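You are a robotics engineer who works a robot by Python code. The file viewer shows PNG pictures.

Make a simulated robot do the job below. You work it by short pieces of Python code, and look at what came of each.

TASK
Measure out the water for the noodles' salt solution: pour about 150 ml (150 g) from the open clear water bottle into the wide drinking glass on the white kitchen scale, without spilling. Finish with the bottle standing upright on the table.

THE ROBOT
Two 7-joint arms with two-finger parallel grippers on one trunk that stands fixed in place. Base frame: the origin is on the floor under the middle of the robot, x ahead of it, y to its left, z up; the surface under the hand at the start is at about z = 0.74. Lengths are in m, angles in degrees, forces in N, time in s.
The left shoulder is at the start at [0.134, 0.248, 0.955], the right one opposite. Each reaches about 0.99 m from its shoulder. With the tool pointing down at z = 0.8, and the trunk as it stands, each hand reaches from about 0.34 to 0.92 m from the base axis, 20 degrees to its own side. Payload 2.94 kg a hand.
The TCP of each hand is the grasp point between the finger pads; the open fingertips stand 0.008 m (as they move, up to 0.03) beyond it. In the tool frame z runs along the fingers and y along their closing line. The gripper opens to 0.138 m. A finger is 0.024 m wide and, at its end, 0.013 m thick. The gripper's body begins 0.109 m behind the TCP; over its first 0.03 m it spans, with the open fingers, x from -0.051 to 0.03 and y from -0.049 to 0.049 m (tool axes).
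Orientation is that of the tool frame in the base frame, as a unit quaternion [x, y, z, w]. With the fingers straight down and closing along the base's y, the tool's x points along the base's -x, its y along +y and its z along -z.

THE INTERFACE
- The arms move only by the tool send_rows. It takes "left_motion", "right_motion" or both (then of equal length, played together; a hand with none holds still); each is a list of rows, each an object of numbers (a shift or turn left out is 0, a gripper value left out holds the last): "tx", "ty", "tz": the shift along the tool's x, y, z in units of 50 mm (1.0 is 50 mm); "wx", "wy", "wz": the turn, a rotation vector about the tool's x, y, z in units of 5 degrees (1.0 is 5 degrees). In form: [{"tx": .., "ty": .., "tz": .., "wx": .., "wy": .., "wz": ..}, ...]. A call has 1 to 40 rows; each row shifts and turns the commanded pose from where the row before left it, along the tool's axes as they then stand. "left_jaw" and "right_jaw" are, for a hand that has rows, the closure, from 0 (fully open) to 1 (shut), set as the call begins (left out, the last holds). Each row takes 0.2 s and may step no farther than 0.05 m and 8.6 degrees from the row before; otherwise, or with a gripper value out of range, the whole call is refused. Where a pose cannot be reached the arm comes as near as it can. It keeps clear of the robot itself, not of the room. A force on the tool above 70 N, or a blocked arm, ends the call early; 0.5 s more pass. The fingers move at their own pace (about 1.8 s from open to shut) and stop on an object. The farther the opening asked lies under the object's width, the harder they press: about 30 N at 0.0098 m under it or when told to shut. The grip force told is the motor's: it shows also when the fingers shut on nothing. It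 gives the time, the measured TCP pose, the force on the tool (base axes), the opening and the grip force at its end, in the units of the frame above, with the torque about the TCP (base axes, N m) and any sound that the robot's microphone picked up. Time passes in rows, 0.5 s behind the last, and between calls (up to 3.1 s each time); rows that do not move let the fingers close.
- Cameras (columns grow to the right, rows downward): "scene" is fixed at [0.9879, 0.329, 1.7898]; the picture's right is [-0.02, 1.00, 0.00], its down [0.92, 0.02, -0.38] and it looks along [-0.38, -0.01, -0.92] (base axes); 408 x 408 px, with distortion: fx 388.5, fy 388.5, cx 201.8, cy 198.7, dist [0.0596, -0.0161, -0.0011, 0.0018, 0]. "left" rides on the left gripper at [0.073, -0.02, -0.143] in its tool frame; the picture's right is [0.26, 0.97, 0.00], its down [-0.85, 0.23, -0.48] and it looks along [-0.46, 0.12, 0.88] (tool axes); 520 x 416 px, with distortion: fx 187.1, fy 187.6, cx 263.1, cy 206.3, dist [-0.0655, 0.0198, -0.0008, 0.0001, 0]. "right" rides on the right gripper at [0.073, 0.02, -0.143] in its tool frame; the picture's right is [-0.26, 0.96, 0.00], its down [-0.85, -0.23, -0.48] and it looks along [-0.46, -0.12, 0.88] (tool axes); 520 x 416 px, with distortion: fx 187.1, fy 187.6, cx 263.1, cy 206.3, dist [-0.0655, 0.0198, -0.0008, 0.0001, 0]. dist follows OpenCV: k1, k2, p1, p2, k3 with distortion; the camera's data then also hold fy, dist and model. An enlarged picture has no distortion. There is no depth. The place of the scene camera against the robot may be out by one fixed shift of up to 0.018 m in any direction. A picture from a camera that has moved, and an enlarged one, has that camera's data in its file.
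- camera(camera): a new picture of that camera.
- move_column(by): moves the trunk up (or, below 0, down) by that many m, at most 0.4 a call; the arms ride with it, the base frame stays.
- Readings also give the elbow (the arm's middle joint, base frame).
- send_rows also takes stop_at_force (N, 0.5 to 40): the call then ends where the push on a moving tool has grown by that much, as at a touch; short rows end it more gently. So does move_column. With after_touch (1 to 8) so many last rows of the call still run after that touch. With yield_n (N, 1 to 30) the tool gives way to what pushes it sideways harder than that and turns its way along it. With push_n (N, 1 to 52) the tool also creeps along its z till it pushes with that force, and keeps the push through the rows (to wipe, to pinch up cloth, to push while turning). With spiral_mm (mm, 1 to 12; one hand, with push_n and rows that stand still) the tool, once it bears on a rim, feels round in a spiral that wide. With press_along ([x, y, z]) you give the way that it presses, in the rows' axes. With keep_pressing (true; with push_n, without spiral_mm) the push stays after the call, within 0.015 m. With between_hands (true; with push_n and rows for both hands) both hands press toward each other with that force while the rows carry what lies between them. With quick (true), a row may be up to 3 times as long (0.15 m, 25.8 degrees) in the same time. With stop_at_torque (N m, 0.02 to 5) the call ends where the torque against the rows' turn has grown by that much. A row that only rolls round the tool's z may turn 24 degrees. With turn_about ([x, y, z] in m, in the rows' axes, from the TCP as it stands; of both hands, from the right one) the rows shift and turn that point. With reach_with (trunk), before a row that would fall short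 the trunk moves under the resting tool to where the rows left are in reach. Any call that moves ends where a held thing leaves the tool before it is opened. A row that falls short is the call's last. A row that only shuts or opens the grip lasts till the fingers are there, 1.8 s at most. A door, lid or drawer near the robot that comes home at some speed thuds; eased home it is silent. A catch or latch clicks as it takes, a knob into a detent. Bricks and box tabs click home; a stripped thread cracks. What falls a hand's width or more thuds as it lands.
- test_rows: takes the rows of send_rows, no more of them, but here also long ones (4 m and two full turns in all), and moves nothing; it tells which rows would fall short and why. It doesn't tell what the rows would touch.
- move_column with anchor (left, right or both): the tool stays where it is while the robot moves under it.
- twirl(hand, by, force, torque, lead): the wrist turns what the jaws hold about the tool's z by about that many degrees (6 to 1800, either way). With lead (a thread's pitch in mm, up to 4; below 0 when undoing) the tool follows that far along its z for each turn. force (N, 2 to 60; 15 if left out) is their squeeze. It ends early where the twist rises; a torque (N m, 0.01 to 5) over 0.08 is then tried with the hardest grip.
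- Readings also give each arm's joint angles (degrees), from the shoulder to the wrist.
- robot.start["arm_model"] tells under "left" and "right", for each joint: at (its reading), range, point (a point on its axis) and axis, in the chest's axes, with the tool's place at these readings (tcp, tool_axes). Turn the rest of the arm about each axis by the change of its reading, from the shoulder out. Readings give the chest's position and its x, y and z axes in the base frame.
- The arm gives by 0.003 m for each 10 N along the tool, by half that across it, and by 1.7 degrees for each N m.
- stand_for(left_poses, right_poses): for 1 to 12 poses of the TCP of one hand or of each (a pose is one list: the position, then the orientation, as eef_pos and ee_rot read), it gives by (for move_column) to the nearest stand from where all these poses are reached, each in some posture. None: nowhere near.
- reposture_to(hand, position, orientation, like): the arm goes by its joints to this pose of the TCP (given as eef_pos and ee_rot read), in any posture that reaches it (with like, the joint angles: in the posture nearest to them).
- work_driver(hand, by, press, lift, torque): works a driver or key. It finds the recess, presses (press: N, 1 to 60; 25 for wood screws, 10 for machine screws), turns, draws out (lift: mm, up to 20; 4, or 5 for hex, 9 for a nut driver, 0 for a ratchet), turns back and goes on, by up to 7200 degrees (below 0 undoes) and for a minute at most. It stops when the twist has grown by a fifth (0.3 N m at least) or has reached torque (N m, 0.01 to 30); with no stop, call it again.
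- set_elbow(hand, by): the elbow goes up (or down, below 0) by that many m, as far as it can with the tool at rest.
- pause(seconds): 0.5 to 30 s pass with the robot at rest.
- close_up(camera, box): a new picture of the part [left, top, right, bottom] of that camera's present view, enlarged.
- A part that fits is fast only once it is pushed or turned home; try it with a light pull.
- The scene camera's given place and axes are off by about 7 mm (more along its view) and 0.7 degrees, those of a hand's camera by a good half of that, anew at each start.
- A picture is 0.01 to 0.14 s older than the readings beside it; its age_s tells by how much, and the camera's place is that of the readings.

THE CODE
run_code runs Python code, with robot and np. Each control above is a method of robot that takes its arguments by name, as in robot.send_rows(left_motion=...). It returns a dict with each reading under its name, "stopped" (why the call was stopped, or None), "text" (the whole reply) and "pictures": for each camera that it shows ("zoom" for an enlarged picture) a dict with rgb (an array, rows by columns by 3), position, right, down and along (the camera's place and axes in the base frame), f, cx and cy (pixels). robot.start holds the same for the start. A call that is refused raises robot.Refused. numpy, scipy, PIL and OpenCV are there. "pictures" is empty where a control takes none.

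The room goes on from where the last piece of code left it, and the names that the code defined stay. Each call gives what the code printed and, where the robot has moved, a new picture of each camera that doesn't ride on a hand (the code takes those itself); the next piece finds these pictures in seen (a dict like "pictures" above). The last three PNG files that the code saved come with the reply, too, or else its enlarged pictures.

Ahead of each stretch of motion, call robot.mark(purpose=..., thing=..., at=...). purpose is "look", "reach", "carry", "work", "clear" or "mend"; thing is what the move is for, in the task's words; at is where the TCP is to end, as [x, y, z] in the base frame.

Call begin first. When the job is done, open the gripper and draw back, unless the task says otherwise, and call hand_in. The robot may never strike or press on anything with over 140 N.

Request:
begin()

```text
The code runs in /workdir/runs/start0.
time_s: 0.0
left_eef_pos: [0.4607, 0.5742, 1.1742]
left_ee_rot: [-0.001, 1.0, 0.0, 0.0]
left_force: [0.2, -0.1, -0.8]
left_ft_torque: [-0.01, -0.03, -0.01]
left_grip_width: 0.1379
left_grasp_force: 0.1
left_joint angles: [22.5, 145.2, 3.8, 66.9, 140.7, -115.2, -4.8]
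left_elbow: [0.1669, 0.4632, 1.2631]
right_eef_pos: [0.5107, 0.0036, 1.1922]
right_ee_rot: [0.0, 1.0, 0.0, 0.0]
right_force: [-0.6, 0.0, -0.4]
right_ft_torque: [-0.02, -0.01, 0.0]
right_grip_width: 0.1382
right_grasp_force: 0.1
right_joint angles: [156.3, 43.8, -90.8, 60.9, -44.8, 115.2, -122.8]
right_elbow: [0.3813, -0.2753, 1.2804]
trunk travel left (down, up): [-0.133, 0.601]
chest position: [0.1065, -0.0002, 0.9617]
chest axes: [[0.9554, 0.0002, -0.2953], [-0.0004, 1.0, -0.0005], [0.2953, 0.0006, 0.9554]]
at 0 s; pictures: scene
```

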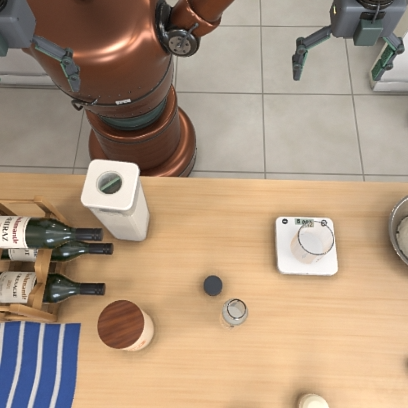

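```python
from PIL import Image
import cv2, json
def save(p,name,scale=1):
    im=Image.fromarray(np.asarray(p['rgb']).astype(np.uint8))
    if scale!=1: im=im.resize((int(im.width*scale),int(im.height*scale)),Image.LANCZOS)
    im.save(name)
s=robot.start
print(s.keys())
print({k:v for k,v in s['pictures']['scene'].items() if k!='rgb'})
print(s['arm_model'])
save(s['pictures']['scene'],'scene.png',2.5)
z1=robot.close_up(camera='scene',box=[265,200,355,290])
z2=robot.close_up(camera='scene',box=[185,260,265,340])
print(z1['text'])
save(z1['pictures']['zoom'],'z1.png',2);save(z2['pictures']['zoom'],'z2.png',2)
print({k:v for k,v in z1['pictures']['zoom'].items() if k!='rgb'}, z1['pictures']['zoom']['rgb'].shape)
```

```text
dict_keys(['stopped', 'text', 'time_s', 'left_eef_pos', 'left_ee_rot', 'left_force', 'left_ft_torque', 'left_grip_width', 'left_grasp_force', 'left_joint angles', 'left_elbow', 'right_eef_pos', 'right_ee_rot', 'right_force', 'right_ft_torque', 'right_grip_width', 'right_grasp_force', 'right_joint angles', 'right_elbow', 'trunk travel left (down, up)', 'chest position', 'chest axes', 'pictures', 'arm_model'])
{'position': array([0.9879, 0.329 , 1.7898]), 'right': array([-0.0214,  0.9998,  0.    ]), 'down': array([ 0.9236,  0.0198, -0.383 ]), 'along': array([-0.3829, -0.0082, -0.9238]), 'f': 388.5, 'cx': 201.8, 'cy': 198.7, 'fy': 388.5, 'dist': array([ 0.0596, -0.0161, -0.0011,  0.0018,  0.    ]), 'model': 'radial', 'age_s': 0.023}
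{'left': {'at': [22.55, 145.2, 3.82, 66.85, 140.7, -115.17, -4.78], 'range': [[-66.0, 170.0], [-23.0, 147.0], [-147.0, 147.0], [2.0, 144.0], [-164.0, 164.0], [-115.0, 115.0], [-172.0, 172.0]], 'point': [[0.0195, 0.1745, 0.0001], [0.0279, 0.2479, 0.0017], [0.0013, 0.3136, 0.0889], [-0.0322, 0.4614, 0.305], [0.0311, 0.4889, 0.3971], [0.1986, 0.5722, 0.5537], [0.2149, 0.5722, 0.5011]], 'axis': [[0.0003, -0.9552, -0.2959], [0.9234, -0.1133, 0.3667], [0.2366, -0.5842, -0.7763], [0.3631, 0.7943, -0.4871], [-0.7356, -0.0764, -0.673], [0.0811, -0.9964, 0.0244], [-0.2958, -0.0006, 0.9552]], 'slides': [False, False, False, False, False, False, False], 'tcp': [0.2747, 0.5723, 0.3082], 'tool_axes': [[-0.9552, -0.0013, -0.2958], [-0.0015, 1.0, 0.0002], [0.2958, 0.0006, -0.9552]]}, 'right': {'at': [156.28, 43.76, -90.78, 60.89, -44.76, 115.16, -122.83], 'range': [[-66.0, 170.0], [-23.0, 147.0], [-147.0, 147.0], [2.0, 144.0], [-164.0, 164.0], [-115.0, 115.0], [-172.0, 172.0]], 'point': [[0.0195, -0.1754, -0.0001], [0.0283, -0.237, 0.0399], [0.0687, -0.2578, 0.1426], [0.169, -0.2757, 0.3861], [0.2138, -0.2117, 0.4706], [0.2418, 0.0024, 0.5841], [0.258, 0.0025, 0.5315]], 'axis': [[0.0, -0.9555, 0.2951], [0.9157, -0.1186, -0.3839], [0.3594, -0.1858, 0.9145], [-0.9132, 0.1318, 0.3856], [0.3427, 0.7603, 0.5517], [-0.8037, 0.5414, -0.2468], [0.2945, 0.0015, -0.9557]], 'slides': [False, False, False, False, False, False, False], 'tcp': [0.3174, 0.0028, 0.3385], 'tool_axes': [[-0.9557, -0.0009, -0.2945], [-0.0013, 1.0, 0.0012], [0.2945, 0.0015, -0.9557]]}}
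4.55 times; it has an f, cx and cy of its own
{'position': array([0.9879, 0.329 , 1.7898]), 'right': array([-0.0214,  0.9998,  0.    ]), 'down': array([ 0.9236,  0.0198, -0.383 ]), 'along': array([-0.3829, -0.0082, -0.9238]), 'f': 1768.6, 'cx': -284.1, 'cy': -6.0, 'age_s': 0.023} (408, 408, 3)
at 0 s; pictures: scene.png, z1.png, z2.png
```

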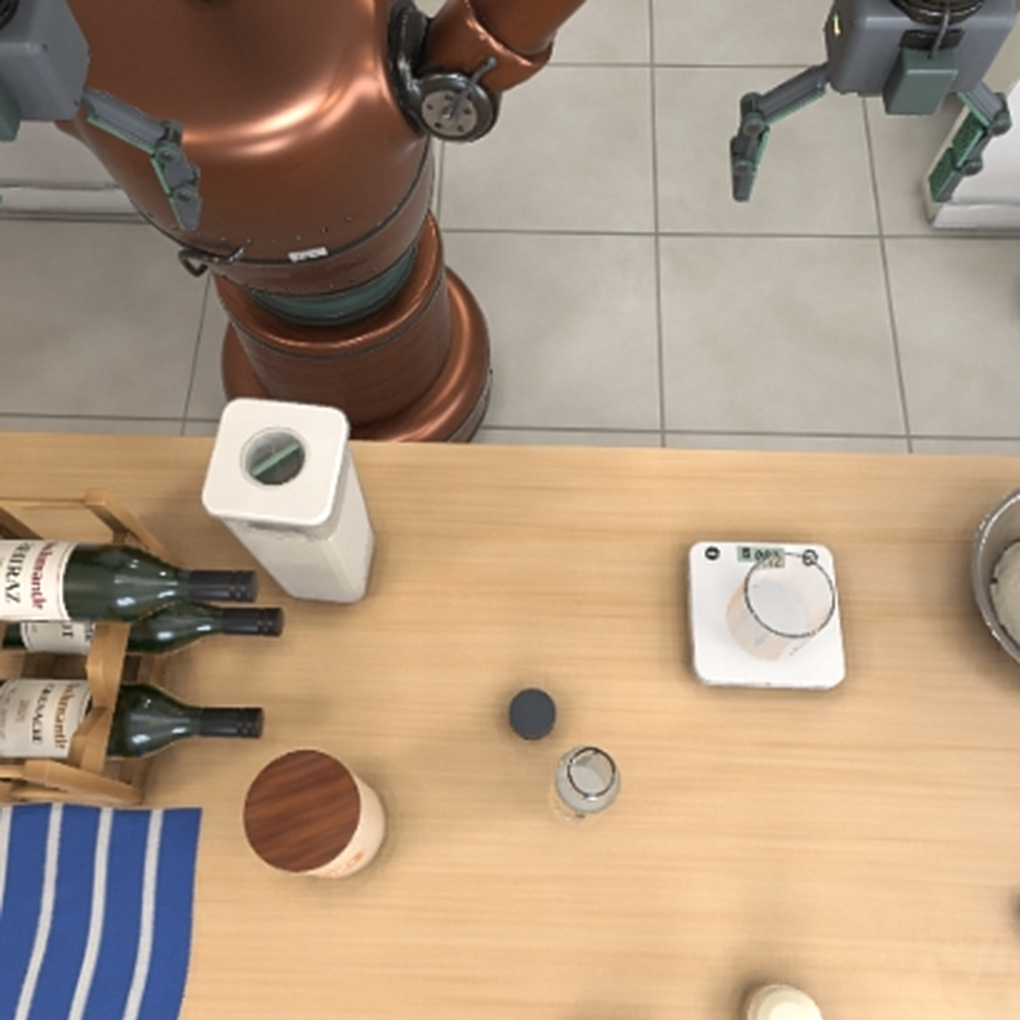

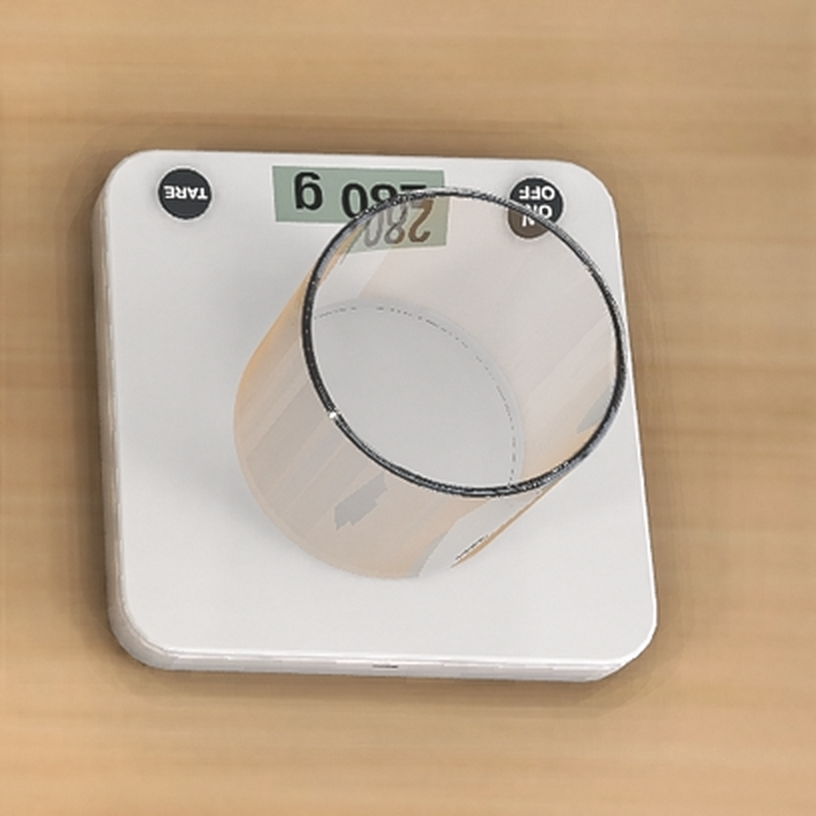

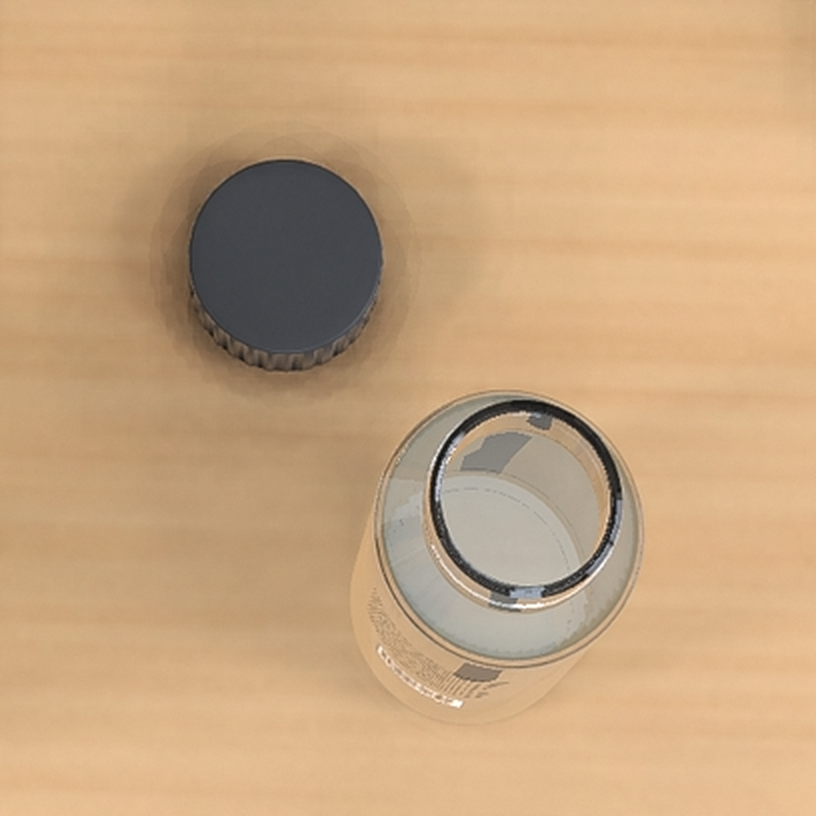

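```python
L0=robot.camera(camera='left')['pictures']['left']; R0=robot.camera(camera='right')['pictures']['right']
save(L0,'L0.png',2);save(R0,'R0.png',2)
for p in (L0,R0): print({k:v for k,v in p.items() if k!='rgb'})
Z1=z1['pictures']['zoom'];Z2=z2['pictures']['zoom']
```

```text
{'position': array([0.389 , 0.5531, 1.3173]), 'right': array([-2.650e-01,  9.642e-01, -6.000e-04]), 'down': array([0.8479, 0.2333, 0.4762]), 'along': array([ 0.4593,  0.1256, -0.8793]), 'f': 187.1, 'cx': 263.1, 'cy': 206.3, 'fy': 187.6, 'dist': array([-0.0655,  0.0198, -0.0008,  0.0001,  0.    ]), 'model': 'radial', 'age_s': 0.023}
{'position': array([0.4384, 0.0237, 1.3345]), 'right': array([2.610e-01, 9.654e-01, 1.000e-04]), 'down': array([ 0.8497, -0.2297,  0.4746]), 'along': array([ 0.4581, -0.1238, -0.8803]), 'f': 187.1, 'cx': 263.1, 'cy': 206.3, 'fy': 187.6, 'dist': array([-0.0655,  0.0198, -0.0008,  0.0001,  0.    ]), 'model': 'radial', 'age_s': 0.041}
at 0 s; pictures: L0.png, R0.png
```

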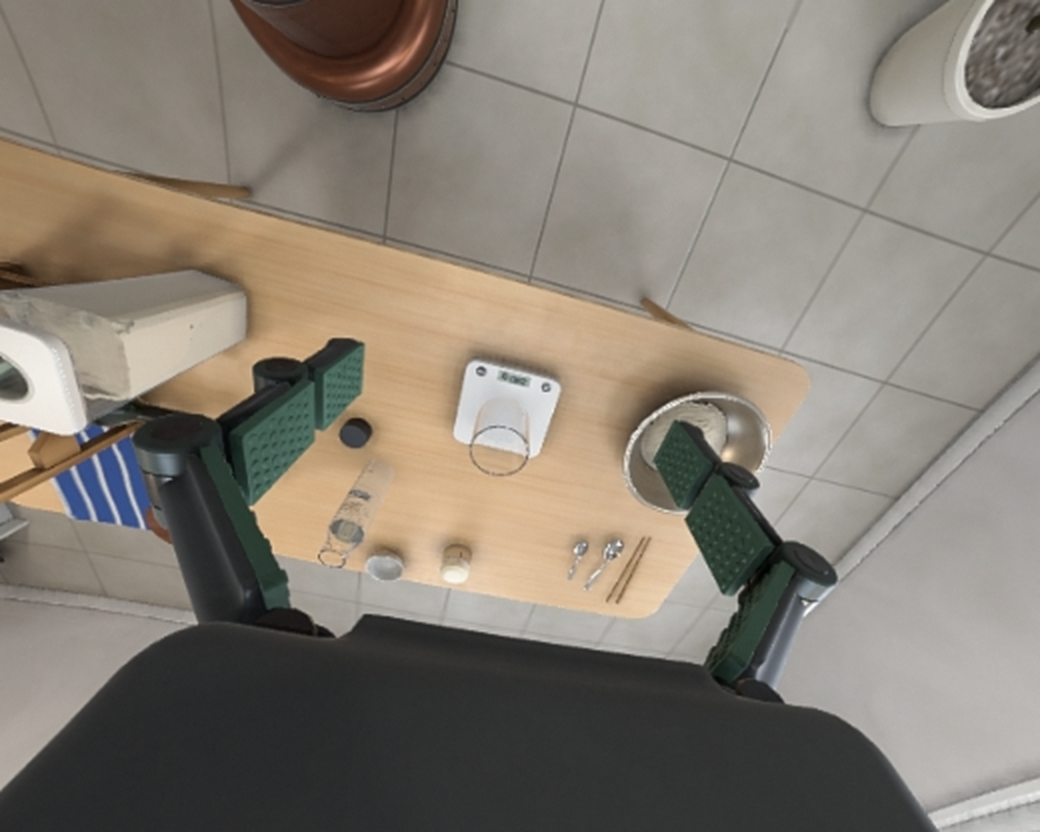

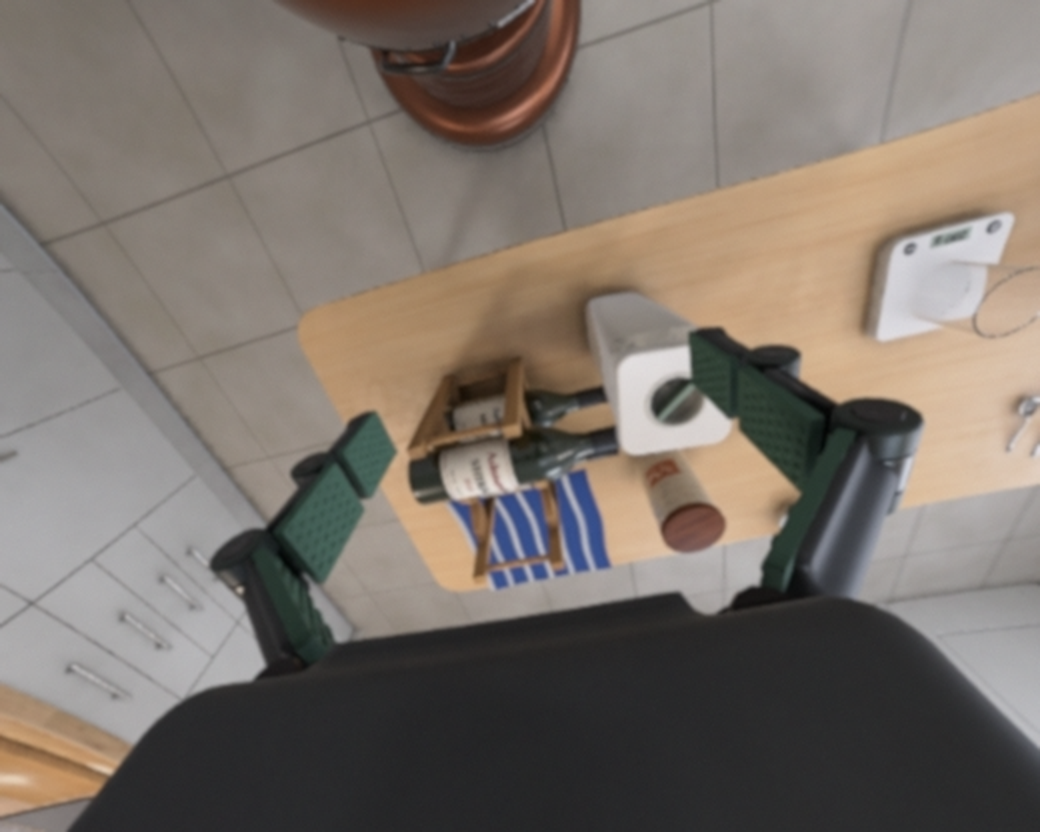

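```python
LB=robot.close_up(camera='left',box=[140,210,220,290])['pictures']['zoom']
LG=robot.close_up(camera='left',box=[215,168,295,248])['pictures']['zoom']
RG=robot.close_up(camera='right',box=[425,90,520,185])['pictures']['zoom']
for p,n in((LB,'LB'),(LG,'LG'),(RG,'RG')):
    save(p,n+'.png',2); print(p['rgb'].shape,{k:v for k,v in p.items() if k!='rgb'})
```

```text
(417, 520, 3) {'position': array([0.389 , 0.5531, 1.3173]), 'right': array([-2.650e-01,  9.642e-01, -6.000e-04]), 'down': array([0.8479, 0.2333, 0.4762]), 'along': array([ 0.4593,  0.1256, -0.8793]), 'f': 940.6, 'cx': 689.8, 'cy': -18.7, 'age_s': 0.023}
(417, 520, 3) {'position': array([0.389 , 0.5531, 1.3173]), 'right': array([-2.650e-01,  9.642e-01, -6.000e-04]), 'down': array([0.8479, 0.2333, 0.4762]), 'along': array([ 0.4593,  0.1256, -0.8793]), 'f': 970.8, 'cx': 302.6, 'cy': 199.4, 'age_s': 0.023}
(417, 520, 3) {'position': array([0.4384, 0.0237, 1.3345]), 'right': array([2.610e-01, 9.654e-01, 1.000e-04]), 'down': array([ 0.8497, -0.2297,  0.4746]), 'along': array([ 0.4581, -0.1238, -0.8803]), 'f': 779.4, 'cx': -643.6, 'cy': 508.7, 'age_s': 0.041}
at 0 s; pictures: LB.png, LG.png, RG.png
```

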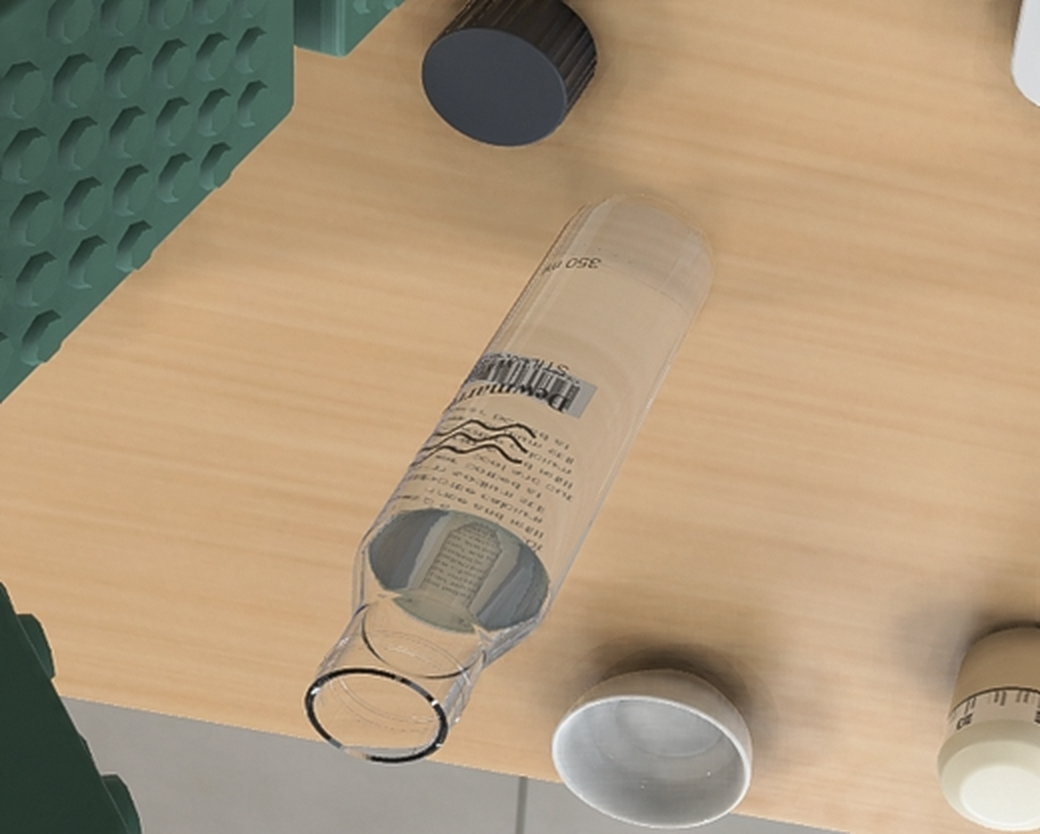

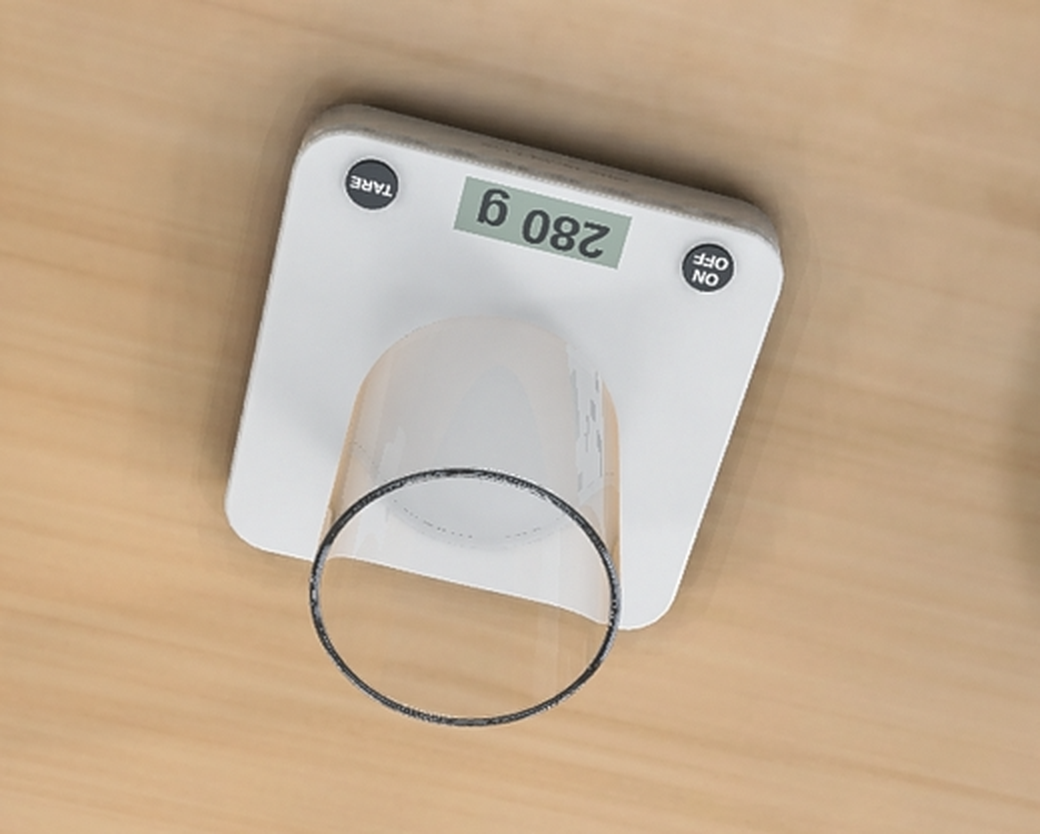

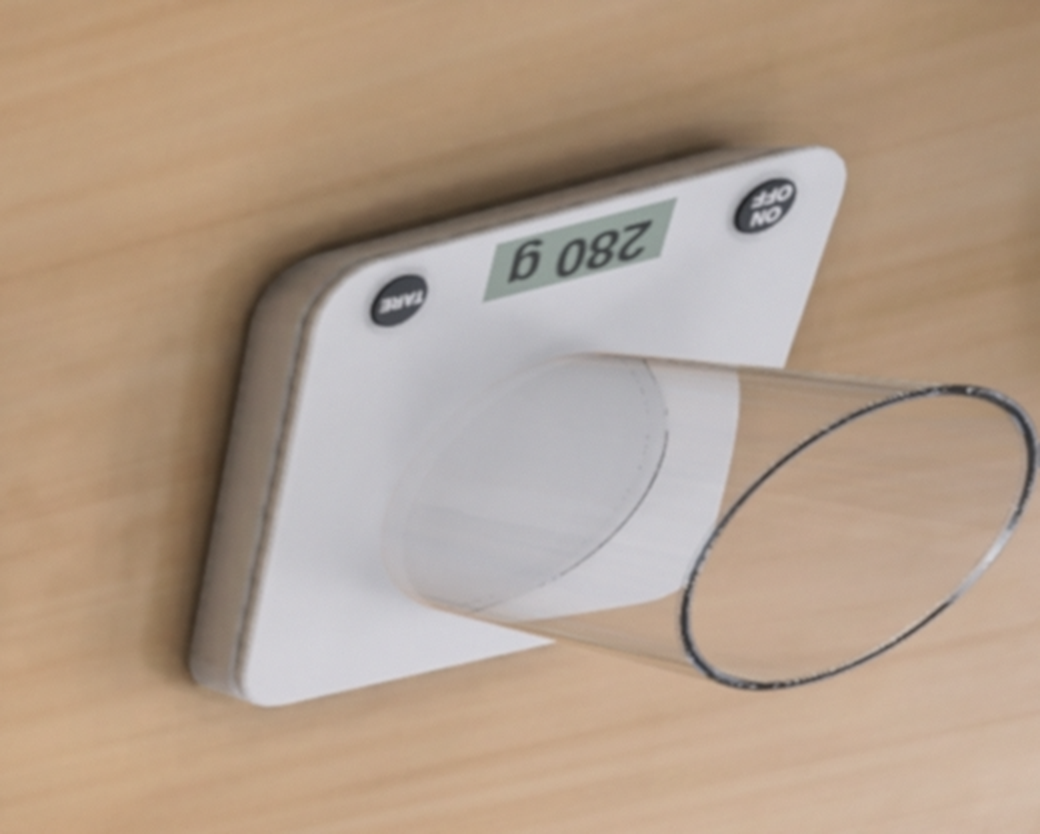

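```python
from scipy.optimize import least_squares
from scipy.spatial.transform import Rotation as Rot
def ray(p,u,v,sc=2):
    u=(u+.5)/sc-.5; v=(v+.5)/sc-.5
    x=(u-p['cx'])/p['f']; y=(v-p['cy'])/p.get('fy',p['f'])
    if 'dist' in p and p['dist'] is not None:
        K=np.array([[p['f'],0,p['cx']],[0,p.get('fy',p['f']),p['cy']],[0,0,1]])
        x,y=cv2.undistortPoints(np.array([[[u,v]]],float),K,np.array(p['dist']))[0,0]
    d=x*p['right']+y*p['down']+p['along']
    return p['position'],d/np.linalg.norm(d)
def proj(p,X,sc=2):
    X=np.atleast_2d(X)-p['position']
    x=X@p['right']/(X@p['along']); y=X@p['down']/(X@p['along'])
    if 'dist' in p and p['dist'] is not None:
        k1,k2,p1,p2,k3=p['dist']; r2=x*x+y*y; rad=1+k1*r2+k2*r2**2
        x,y=x*rad+2*p1*x*y+p2*(r2+2*x*x), y*rad+p1*(r2+2*y*y)+2*p2*x*y
    return np.c_[(x*p['f']+p['cx']+.5)*sc-.5,(y*p.get('fy',p['f'])+p['cy']+.5)*sc-.5]
def tri(rays):
    A=np.zeros((3,3));b=np.zeros(3)
    for o,d in rays:
        M=np.eye(3)-np.outer(d,d);A+=M;b+=M@o
    X=np.linalg.solve(A,b)
    return X,[round(float(np.linalg.norm(np.cross(X-o,d))),4) for o,d in rays]
def onz(r,z):
    o,d=r; return o+d*(z-o[2])/d[2]
print('tare',tri([ray(Z1,185,194),ray(LG,371,184),ray(RG,398,300)]),tri([ray(LG,371,184),ray(RG,398,300)]))
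print('onoff',tri([ray(Z1,537,203),ray(LG,708,268),ray(RG,766,206)]),tri([ray(LG,708,268),ray(RG,766,206)]))
print('rim',tri([ray(Z1,464,342),ray(LG,465,596),ray(RG,860,537)]),tri([ray(LG,465,596),ray(RG,860,537)]))
print('mouth',tri([ray(Z2,526,498),ray(LB,376,715)]))
print('cap',tri([ray(Z2,286,256),ray(LB,494,87)]))
```

```text
tare (array([0.62262213, 0.54850048, 0.76857938]), [0.0055, 0.0053, 0.0055]) (array([0.61669953, 0.54320634, 0.77868333]), [0.0018, 0.0018])
onoff (array([0.62311205, 0.65573144, 0.76800198]), [0.0055, 0.0057, 0.0058]) (array([0.61634612, 0.64755445, 0.78006502]), [0.0012, 0.0012])
rim (array([0.69680283, 0.60186951, 0.86487684]), [0.0058, 0.0055, 0.0066]) (array([0.68778582, 0.59513028, 0.87561217]), [0.001, 0.001])
mouth (array([0.88661921, 0.39782074, 0.95296966]), [0.0013, 0.0013])
cap (array([0.80519052, 0.35203689, 0.76715048]), [0.0024, 0.0024])
at 0 s; pictures: none, as the robot has not moved
```

```python
LW=robot.close_up(camera='left',box=[295,175,405,275])['pictures']['zoom']
save(LW,'LW.png',2)
LB2=robot.close_up(camera='left',box=[150,226,205,288])['pictures']['zoom']
save(LB2,'LB2.png',2)
ZB=robot.close_up(camera='scene',box=[200,280,268,348])['pictures']['zoom']
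save(ZB,'ZB.png',2)
for p in (LW,LB2,ZB): print(p['rgb'].shape,p['f'],p['cx'],p['cy'])
```

```text
(417, 520, 3) 752.9 -101.5 129.7
(417, 520, 3) 1209.3 827.1 -128.3
(408, 408, 3) 2340.3 11.2 -486.6
at 0 s; pictures: LW.png, LB2.png, ZB.png
```

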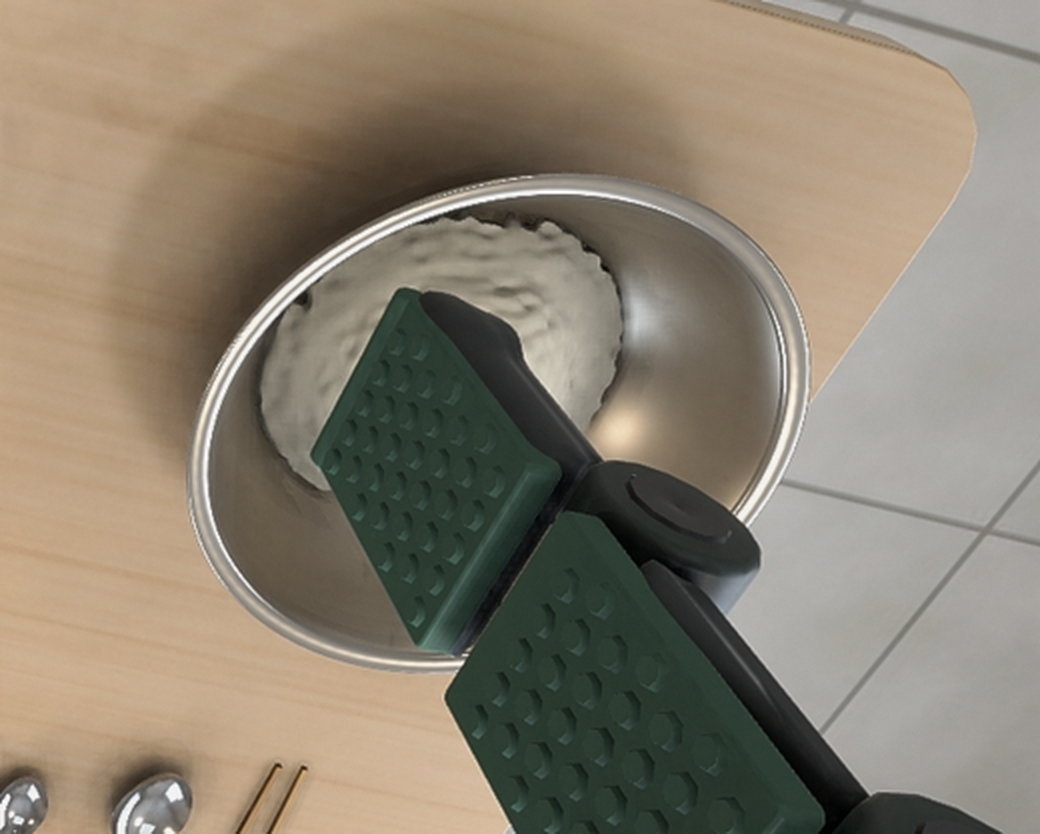

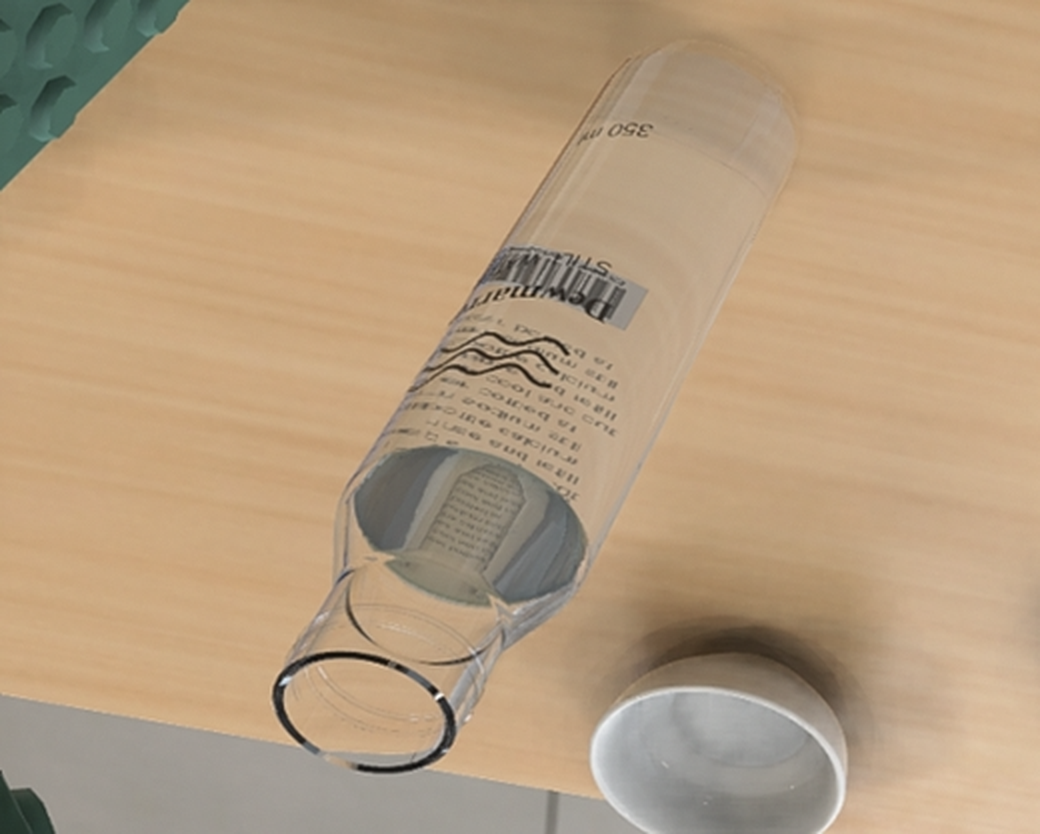

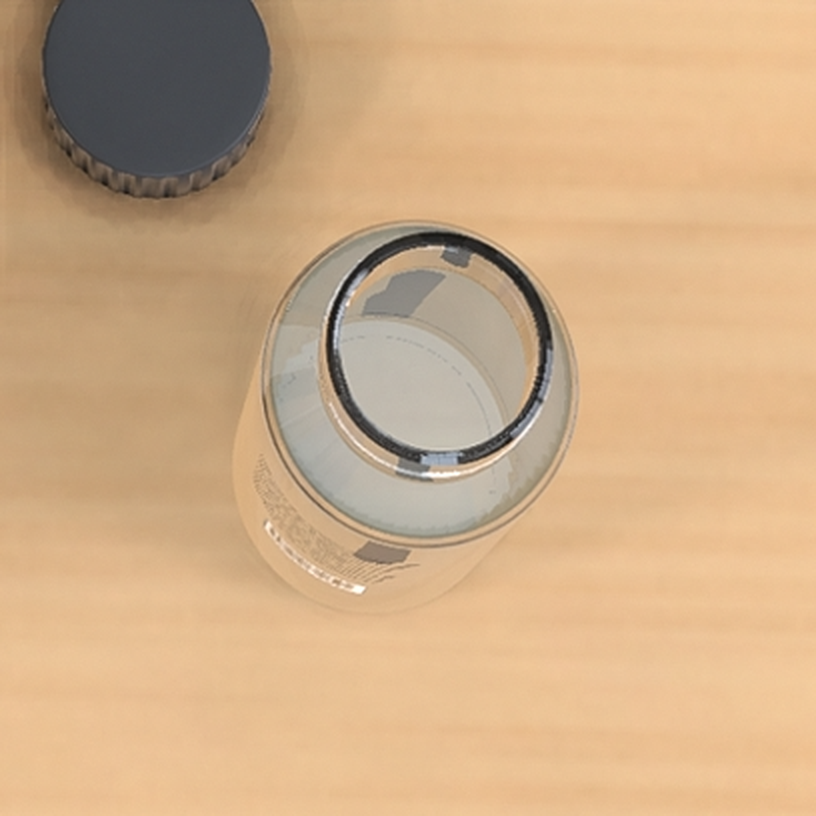

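```python
def adj(p,e):
    q=dict(p); Rr=Rot.from_rotvec(e[3:6]).as_matrix()
    q['position']=p['position']+e[:3]
    for k in('right','down','along'): q[k]=Rr@p[k]
    return q
def darkring(p,c,ax,thr=110,sc=2,n=48,w=14):
    # ellipse guess -> darkest point along the radius
    g=cv2.resize(np.asarray(p['rgb']).astype(np.float32).mean(2),None,fx=sc,fy=sc,interpolation=cv2.INTER_CUBIC)
    out=[]
    for P in c:
        d=P-ax; d=d/np.linalg.norm(d); t=np.arange(-w,w+.1,.5)
        pts=P+t[:,None]*d
        if pts.min()<1 or pts[:,0].max()>g.shape[1]-2 or pts[:,1].max()>g.shape[0]-2: continue
        v=cv2.remap(g,pts[:,0].astype(np.float32)[None],pts[:,1].astype(np.float32)[None],cv2.INTER_LINEAR)[0]
        if v.min()<thr:
            wt=np.clip(thr+15-v,0,None); out.append(P+d*(wt@t/wt.sum()))
    return np.array(out)
def ell(pts,n=60):
    (cx,cy),(a,b),an=cv2.fitEllipse(np.array(pts,np.float32)); t=np.linspace(0,2*np.pi,n,endpoint=False); an=np.radians(an)
    x=a/2*np.cos(t);y=b/2*np.sin(t)
    return np.c_[cx+x*np.cos(an)-y*np.sin(an),cy+x*np.sin(an)+y*np.cos(an)],np.array([cx,cy])
def ring(p,pts,**k):
    e,c=ell(pts); r=darkring(p,e,c,**k); e,c=ell(r); return ell(darkring(p,e,c,**k),16)[0]
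rim={'S':(Z1,ring(Z1,[(307,315),(335,415),(490,493),(600,430),(622,360),(560,230),(440,191),(345,230)])),
     'L':(LG,ring(LG,[(314,595),(360,690),(470,722),(570,685),(616,600),(570,510),(460,471),(360,505)])),
     'R':(RG,ring(RG,[(686,615),(750,686),(900,640),(1000,550),(1034,450),(960,390),(850,420),(730,515)],thr=120))}
mouth={'S':(ZB,ring(ZB,[(333,340),(365,428),(440,458),(515,428),(546,350),(515,268),(440,238),(365,268)],thr=90)),
       'L':(LB2,ring(LB2,[(277,695),(310,750),(385,769),(440,752),(452,725),(420,678),(345,654),(295,665)],thr=110,w=10))}
capp={'S':(Z2,np.array([(190,256),(286,160),(382,258),(286,352),(218,188),(354,324)])),
      'L':(LB,np.array([(422,72),(480,28),(567,100),(508,146),(445,122),(545,52)]))}
pts={'tare':{'S':(Z1,185,194),'L':(LG,371,184),'R':(RG,398,300)},
     'on':{'L':(LG,708,268),'R':(RG,766,206)},
     'd1':{'S':(Z1,272,166),'L':(LG,466,176),'R':(RG,497,244)},
     'd2':{'S':(Z1,276,221),'L':(LG,453,228),'R':(RG,483,302)},
     'd3':{'S':(Z1,444,171),'L':(LG,632,216),'R':(RG,677,197)}}
S0=s['pictures']['scene']
# floor tile corners
floor=[{'S':(S0,657*.8,234*.8),'L':(L0,577,105)},{'S':(S0,882*.8,237*.8),'L':(L0,731,158)}]
for f in floor: print([onz(ray(*v),0).round(3) for v in f.values()])
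print([onz(ray(R0,*v),0).round(3) for v in[(712,3),(232,178),(371,122)]])
def unpack(x):
    return {'S':x[0:6],'L':x[6:12],'R':x[12:18]},x[18:22],x[22:26],x[26:30],x[30:].reshape(-1,3)
def res(x):
    E,g,m,c,P=unpack(x); r=[]
    r+=list(E['S'][:3]/.012)+list(E['S'][3:]/np.radians(.5))
    for k in'LR': r+=list(E[k][:3]/.003)+list(E[k][3:]/np.radians(.3))
    for obs,cc in((rim,g),(mouth,m),(capp,c)):
        for k,(p,uv) in obs.items():
            q=adj(p,E[k])
            for u,v in uv: r.append((np.linalg.norm(onz(ray(q,u,v),cc[2])[:2]-cc[:2])-cc[3])/.0006)
    for X,o in zip(P,pts.values()):
        for k,(p,u,v) in o.items(): r+=list((proj(adj(p,E[k]),X)[0]-[u,v])/1.5)
    r+=list((P[:,2]-P[:,2].mean())/.001)
    return np.array(r)
x0=np.r_[np.zeros(18),.69,.6,.87,.042,.885,.398,.953,.02,.805,.352,.767,.024,np.tile([.62,.6,.775],5)]
sol=least_squares(res,x0); E,g,m,c,P=unpack(sol.x)
np.set_printoptions(precision=4,suppress=True,linewidth=150)
print(E,'\nglass',g,'\nmouth',m,'\ncap',c,'\n',P,np.sqrt(np.mean(sol.fun**2)))
print(np.sqrt(np.diag(np.linalg.inv(sol.jac.T@sol.jac)))[18:30])
```

```text
[array([-0.397,  0.638,  0.   ]), array([0.082, 0.616, 0.   ])]
[array([-0.394,  1.131,  0.   ]), array([0.074, 1.104, 0.   ])]
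[array([0.079, 0.627, 0.   ]), array([ 0.085, -0.84 ,  0.   ]), array([ 0.078, -0.353,  0.   ])]
{'S': array([-0.0041,  0.004 , -0.0074, -0.0047,  0.0048,  0.0109]), 'L': array([-0.0014,  0.0003,  0.001 ,  0.0027, -0.0002, -0.0056]), 'R': array([ 0.0016, -0.0006, -0.0005, -0.0031, -0.0025, -0.0012])} 
glass [0.6943 0.5958 0.8699 0.042 ] 
mouth [0.8797 0.3967 0.9573 0.0182] 
cap [0.7989 0.3512 0.7722 0.0242] 
 [[0.6201 0.5439 0.7727]
 [0.6204 0.6498 0.7731]
 [0.6103 0.5708 0.7726]
 [0.6279 0.5709 0.7726]
 [0.6103 0.6227 0.7724]] 0.27729343661126804
[0.0036 0.0038 0.005  0.0004 0.0048 0.0031 0.0046 0.0002 0.0044 0.0031 0.0061 0.0003]
at 0 s; pictures: none, as the robot has not moved
```

```python
from PIL import ImageDraw
def fitc(p,uv,x0,fix=None):
    f=lambda x:[np.linalg.norm(onz(ray(p,u,v),x[0])[:2]-fix)-x[1] for u,v in uv]
    r=least_squares(f,x0); return r.x,np.round(r.fun,4)
LB2a=adj(LB2,E['L']);ZBa=adj(ZB,E['S'])
print('water',fitc(LB2a,[(355,498),(375,462),(430,445),(500,457),(560,497),(585,550),(570,588),(520,603),(372,543)],[.9,.027],m[:2]))
print('neckbase',fitc(LB2a,[(347,600),(365,635),(400,655),(440,662),(475,655)],[.93,.018],m[:2]))
print('bottom',fitc(LB2a,[(630,58),(690,39),(750,58),(790,100),(800,140)],[.74,.028],m[:2]))
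print('shoulder S',fitc(ZBa,[(262,385),(420,221),(579,385),(420,547),(305,497),(535,497)],[.9,.028],m[:2]))
print('bottom S',fitc(ZBa,[(233,480),(270,570),(370,613),(450,588)],[.74,.028],m[:2]))
def circ(c,r,z,n=60):
    t=np.linspace(0,2*np.pi,n); return np.c_[c[0]+r*np.cos(t),c[1]+r*np.sin(t),np.full(n,z)]
def overlay(p,curves,name,sc=2):
    im=Image.fromarray(np.asarray(p['rgb']).astype(np.uint8)); im=im.resize((int(im.width*sc),int(im.height*sc)),Image.LANCZOS); d=ImageDraw.Draw(im)
    for cv,col in curves: d.line([tuple(x) for x in proj(p,cv,sc)],fill=col,width=1)
    im.save(name)
cur=[(circ(m,.029,.742),'red'),(circ(m,.029,.90),'blue'),(circ(m,.0195,.93),'green'),(circ(m,.0195,.957),'red')]
overlay(LB2a,cur,'o1.png');overlay(ZBa,cur,'o2.png')
# bowl
LWa=adj(LW,E['L']);S0a=adj(S0,E['S'])
bw=[(188,480),(230,340),(400,212),(560,173),(740,225),(810,380),(770,510),(400,672),(240,600)]
f=lambda x:[np.linalg.norm(onz(ray(LWa,u,v),x[2])[:2]-x[:2])-x[3] for u,v in bw]+[np.linalg.norm(onz(ray(S0a,u,v,2.5),x[2])[:2]-x[:2])-x[3] for u,v in[(971,560),(985,517),(1015,491),(985,620),(1015,660)]]
r=least_squares(f,[.63,.93,.83,.11]);print('bowl',r.x,r.fun)
bowl=r.x
```

```text
water (array([0.9044, 0.0262]), array([-0.0002,  0.0005,  0.    , -0.0006, -0.0007,  0.0007,  0.002 , -0.0001, -0.0016]))
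neckbase (array([0.9295, 0.0165]), array([-0.0003,  0.    , -0.0001,  0.    ,  0.0003]))
bottom (array([0.7466, 0.0281]), array([-0.0014, -0.0001,  0.0001,  0.0002,  0.0012]))
shoulder S (array([0.9098, 0.0286]), array([-0.0006, -0.0004,  0.0006,  0.0001,  0.0002,  0.0001]))
bottom S (array([0.7651, 0.0291]), array([-0.0011,  0.0002,  0.0003,  0.0005]))
bowl [0.6598 0.9196 0.8187 0.1235] [-0.0006  0.0013 -0.0018 -0.0007 -0.0005 -0.001   0.0027 -0.001  -0.0019  0.0013  0.0012 -0.0005  0.0009  0.0005]
at 0 s; pictures: o1.png, o2.png
```

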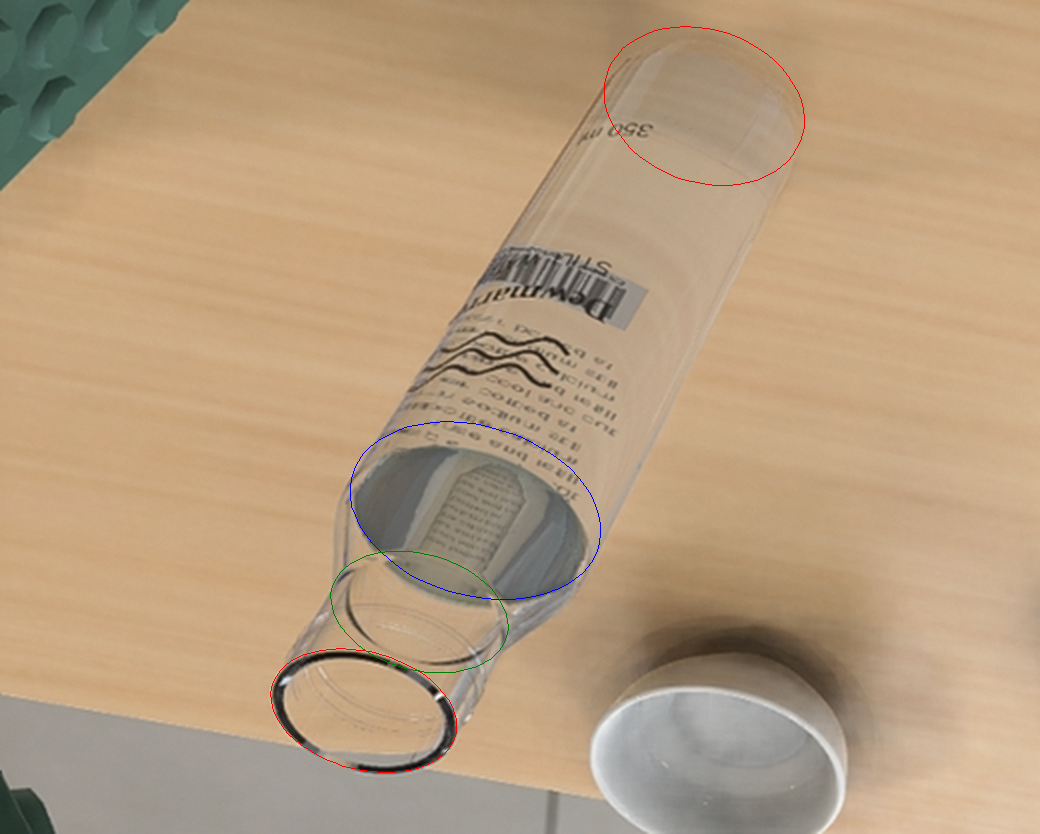

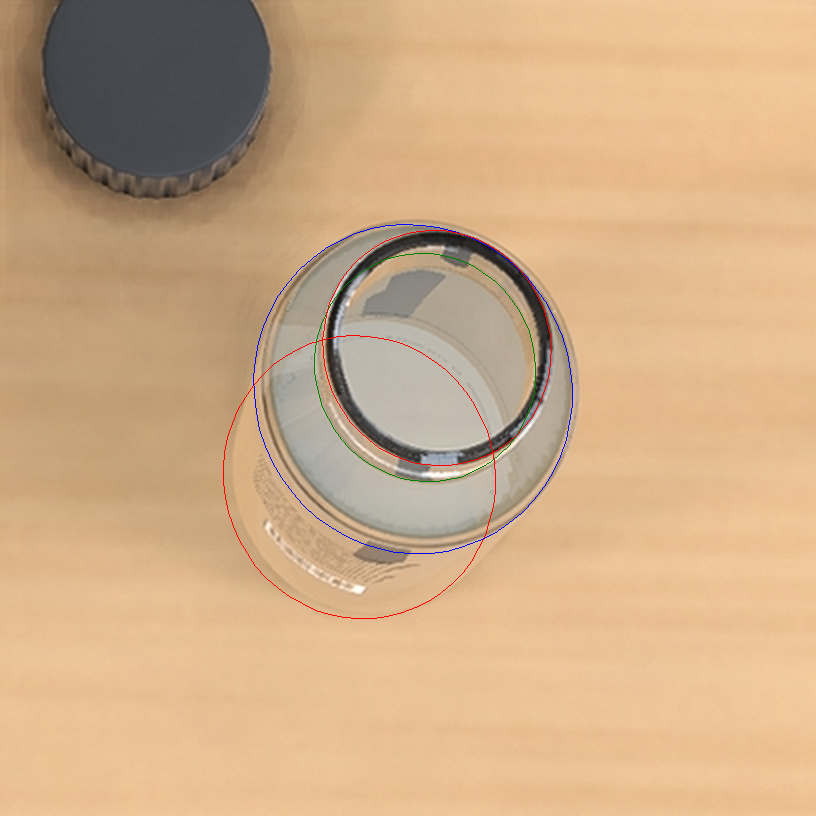

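```python
AM=s['arm_model']['left']
CP=np.array(s['chest position']); CA=np.array(s['chest axes']).T
print(CA)
lo=np.array(AM['range'])[:,0];hi=np.array(AM['range'])[:,1]
def fk(q,full=False):
    Rr=np.eye(3);t=np.zeros(3);P=[]
    for i in range(7):
        a=np.array(AM['axis'][i]);a=a/np.linalg.norm(a);p=np.array(AM['point'][i])
        P.append(CP+CA@(Rr@p+t))
        Ri=Rot.from_rotvec(a*np.radians(q[i]-AM['at'][i])).as_matrix()
        t=t+Rr@(p-Ri@p);Rr=Rr@Ri
    pos=CP+CA@(Rr@np.array(AM['tcp'])+t); M=CA@Rr@np.array(AM['tool_axes']).T
    return (pos,M,np.array(P)) if full else (pos,M)
q0=np.array(AM['at']); print(fk(q0,True))
def ik(pos,M,qi,w=1e-3):
    def f(q):
        p,R_=fk(q); return np.r_[(p-pos)*100,Rot.from_matrix(R_@M.T).as_rotvec()*30,(q-qi)*w]
    r=least_squares(f,np.clip(qi,lo+1e-3,hi-1e-3),bounds=(lo,hi)); return r.x,np.linalg.norm(r.fun[:6])
# retained volume vs tilt
def retained(th,Rin=.0265,z0=.749,zs=.909,zn=.930,rn=.0168,zt=.957):
    z=np.linspace(z0,zt,500); r=np.interp(z,[z0,zs,zn,zt],[Rin,Rin,rn,rn]); t=np.radians(th)
    # x toward the low side; wet where z cos - x sin < zt cos - rn sin
    x0=np.clip(((z-zt)*np.cos(t)+rn*np.sin(t))/np.sin(t)/r,-1,1)
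    A=r*r*(np.arccos(x0)-x0*np.sqrt(1-x0*x0)); return np.trapezoid(A,z)*1e6 if hasattr(np,'trapezoid') else np.trapz(A,z)*1e6
print('V0',np.pi*.0265**2*(.9044-.749)*1e6)
print([(t,round(retained(t))) for t in[50,55,60,62,64,66,68,70,72,74,76,77,78,79,80,81,82,84,86,90]])
```

```text
[[ 0.9554 -0.0004  0.2953]
 [ 0.0002  1.      0.0006]
 [-0.2953 -0.0005  0.9554]]
(array([0.4597, 0.5723, 1.1747]), array([[-0.9999, -0.0018,  0.0005],
       [-0.0017,  1.    ,  0.0001],
       [-0.0005,  0.0001, -0.9999]]), array([[0.1251, 0.1743, 0.9559],
       [0.1336, 0.2477, 0.955 ],
       [0.1339, 0.3135, 1.0461],
       [0.1656, 0.4614, 1.2624],
       [0.2533, 0.4889, 1.3317],
       [0.4595, 0.5724, 1.4318],
       [0.4596, 0.5723, 1.3767]]))
V0 342.8409067288253
[(50, 389), (55, 382), (60, 372), (62, 367), (64, 361), (66, 354), (68, 346), (70, 336), (72, 324), (74, 309), (76, 290), (77, 278), (78, 264), (79, 248), (80, 230), (81, 212), (82, 193), (84, 154), (86, 116), (90, 46)]
at 0 s; pictures: none, as the robot has not moved
```

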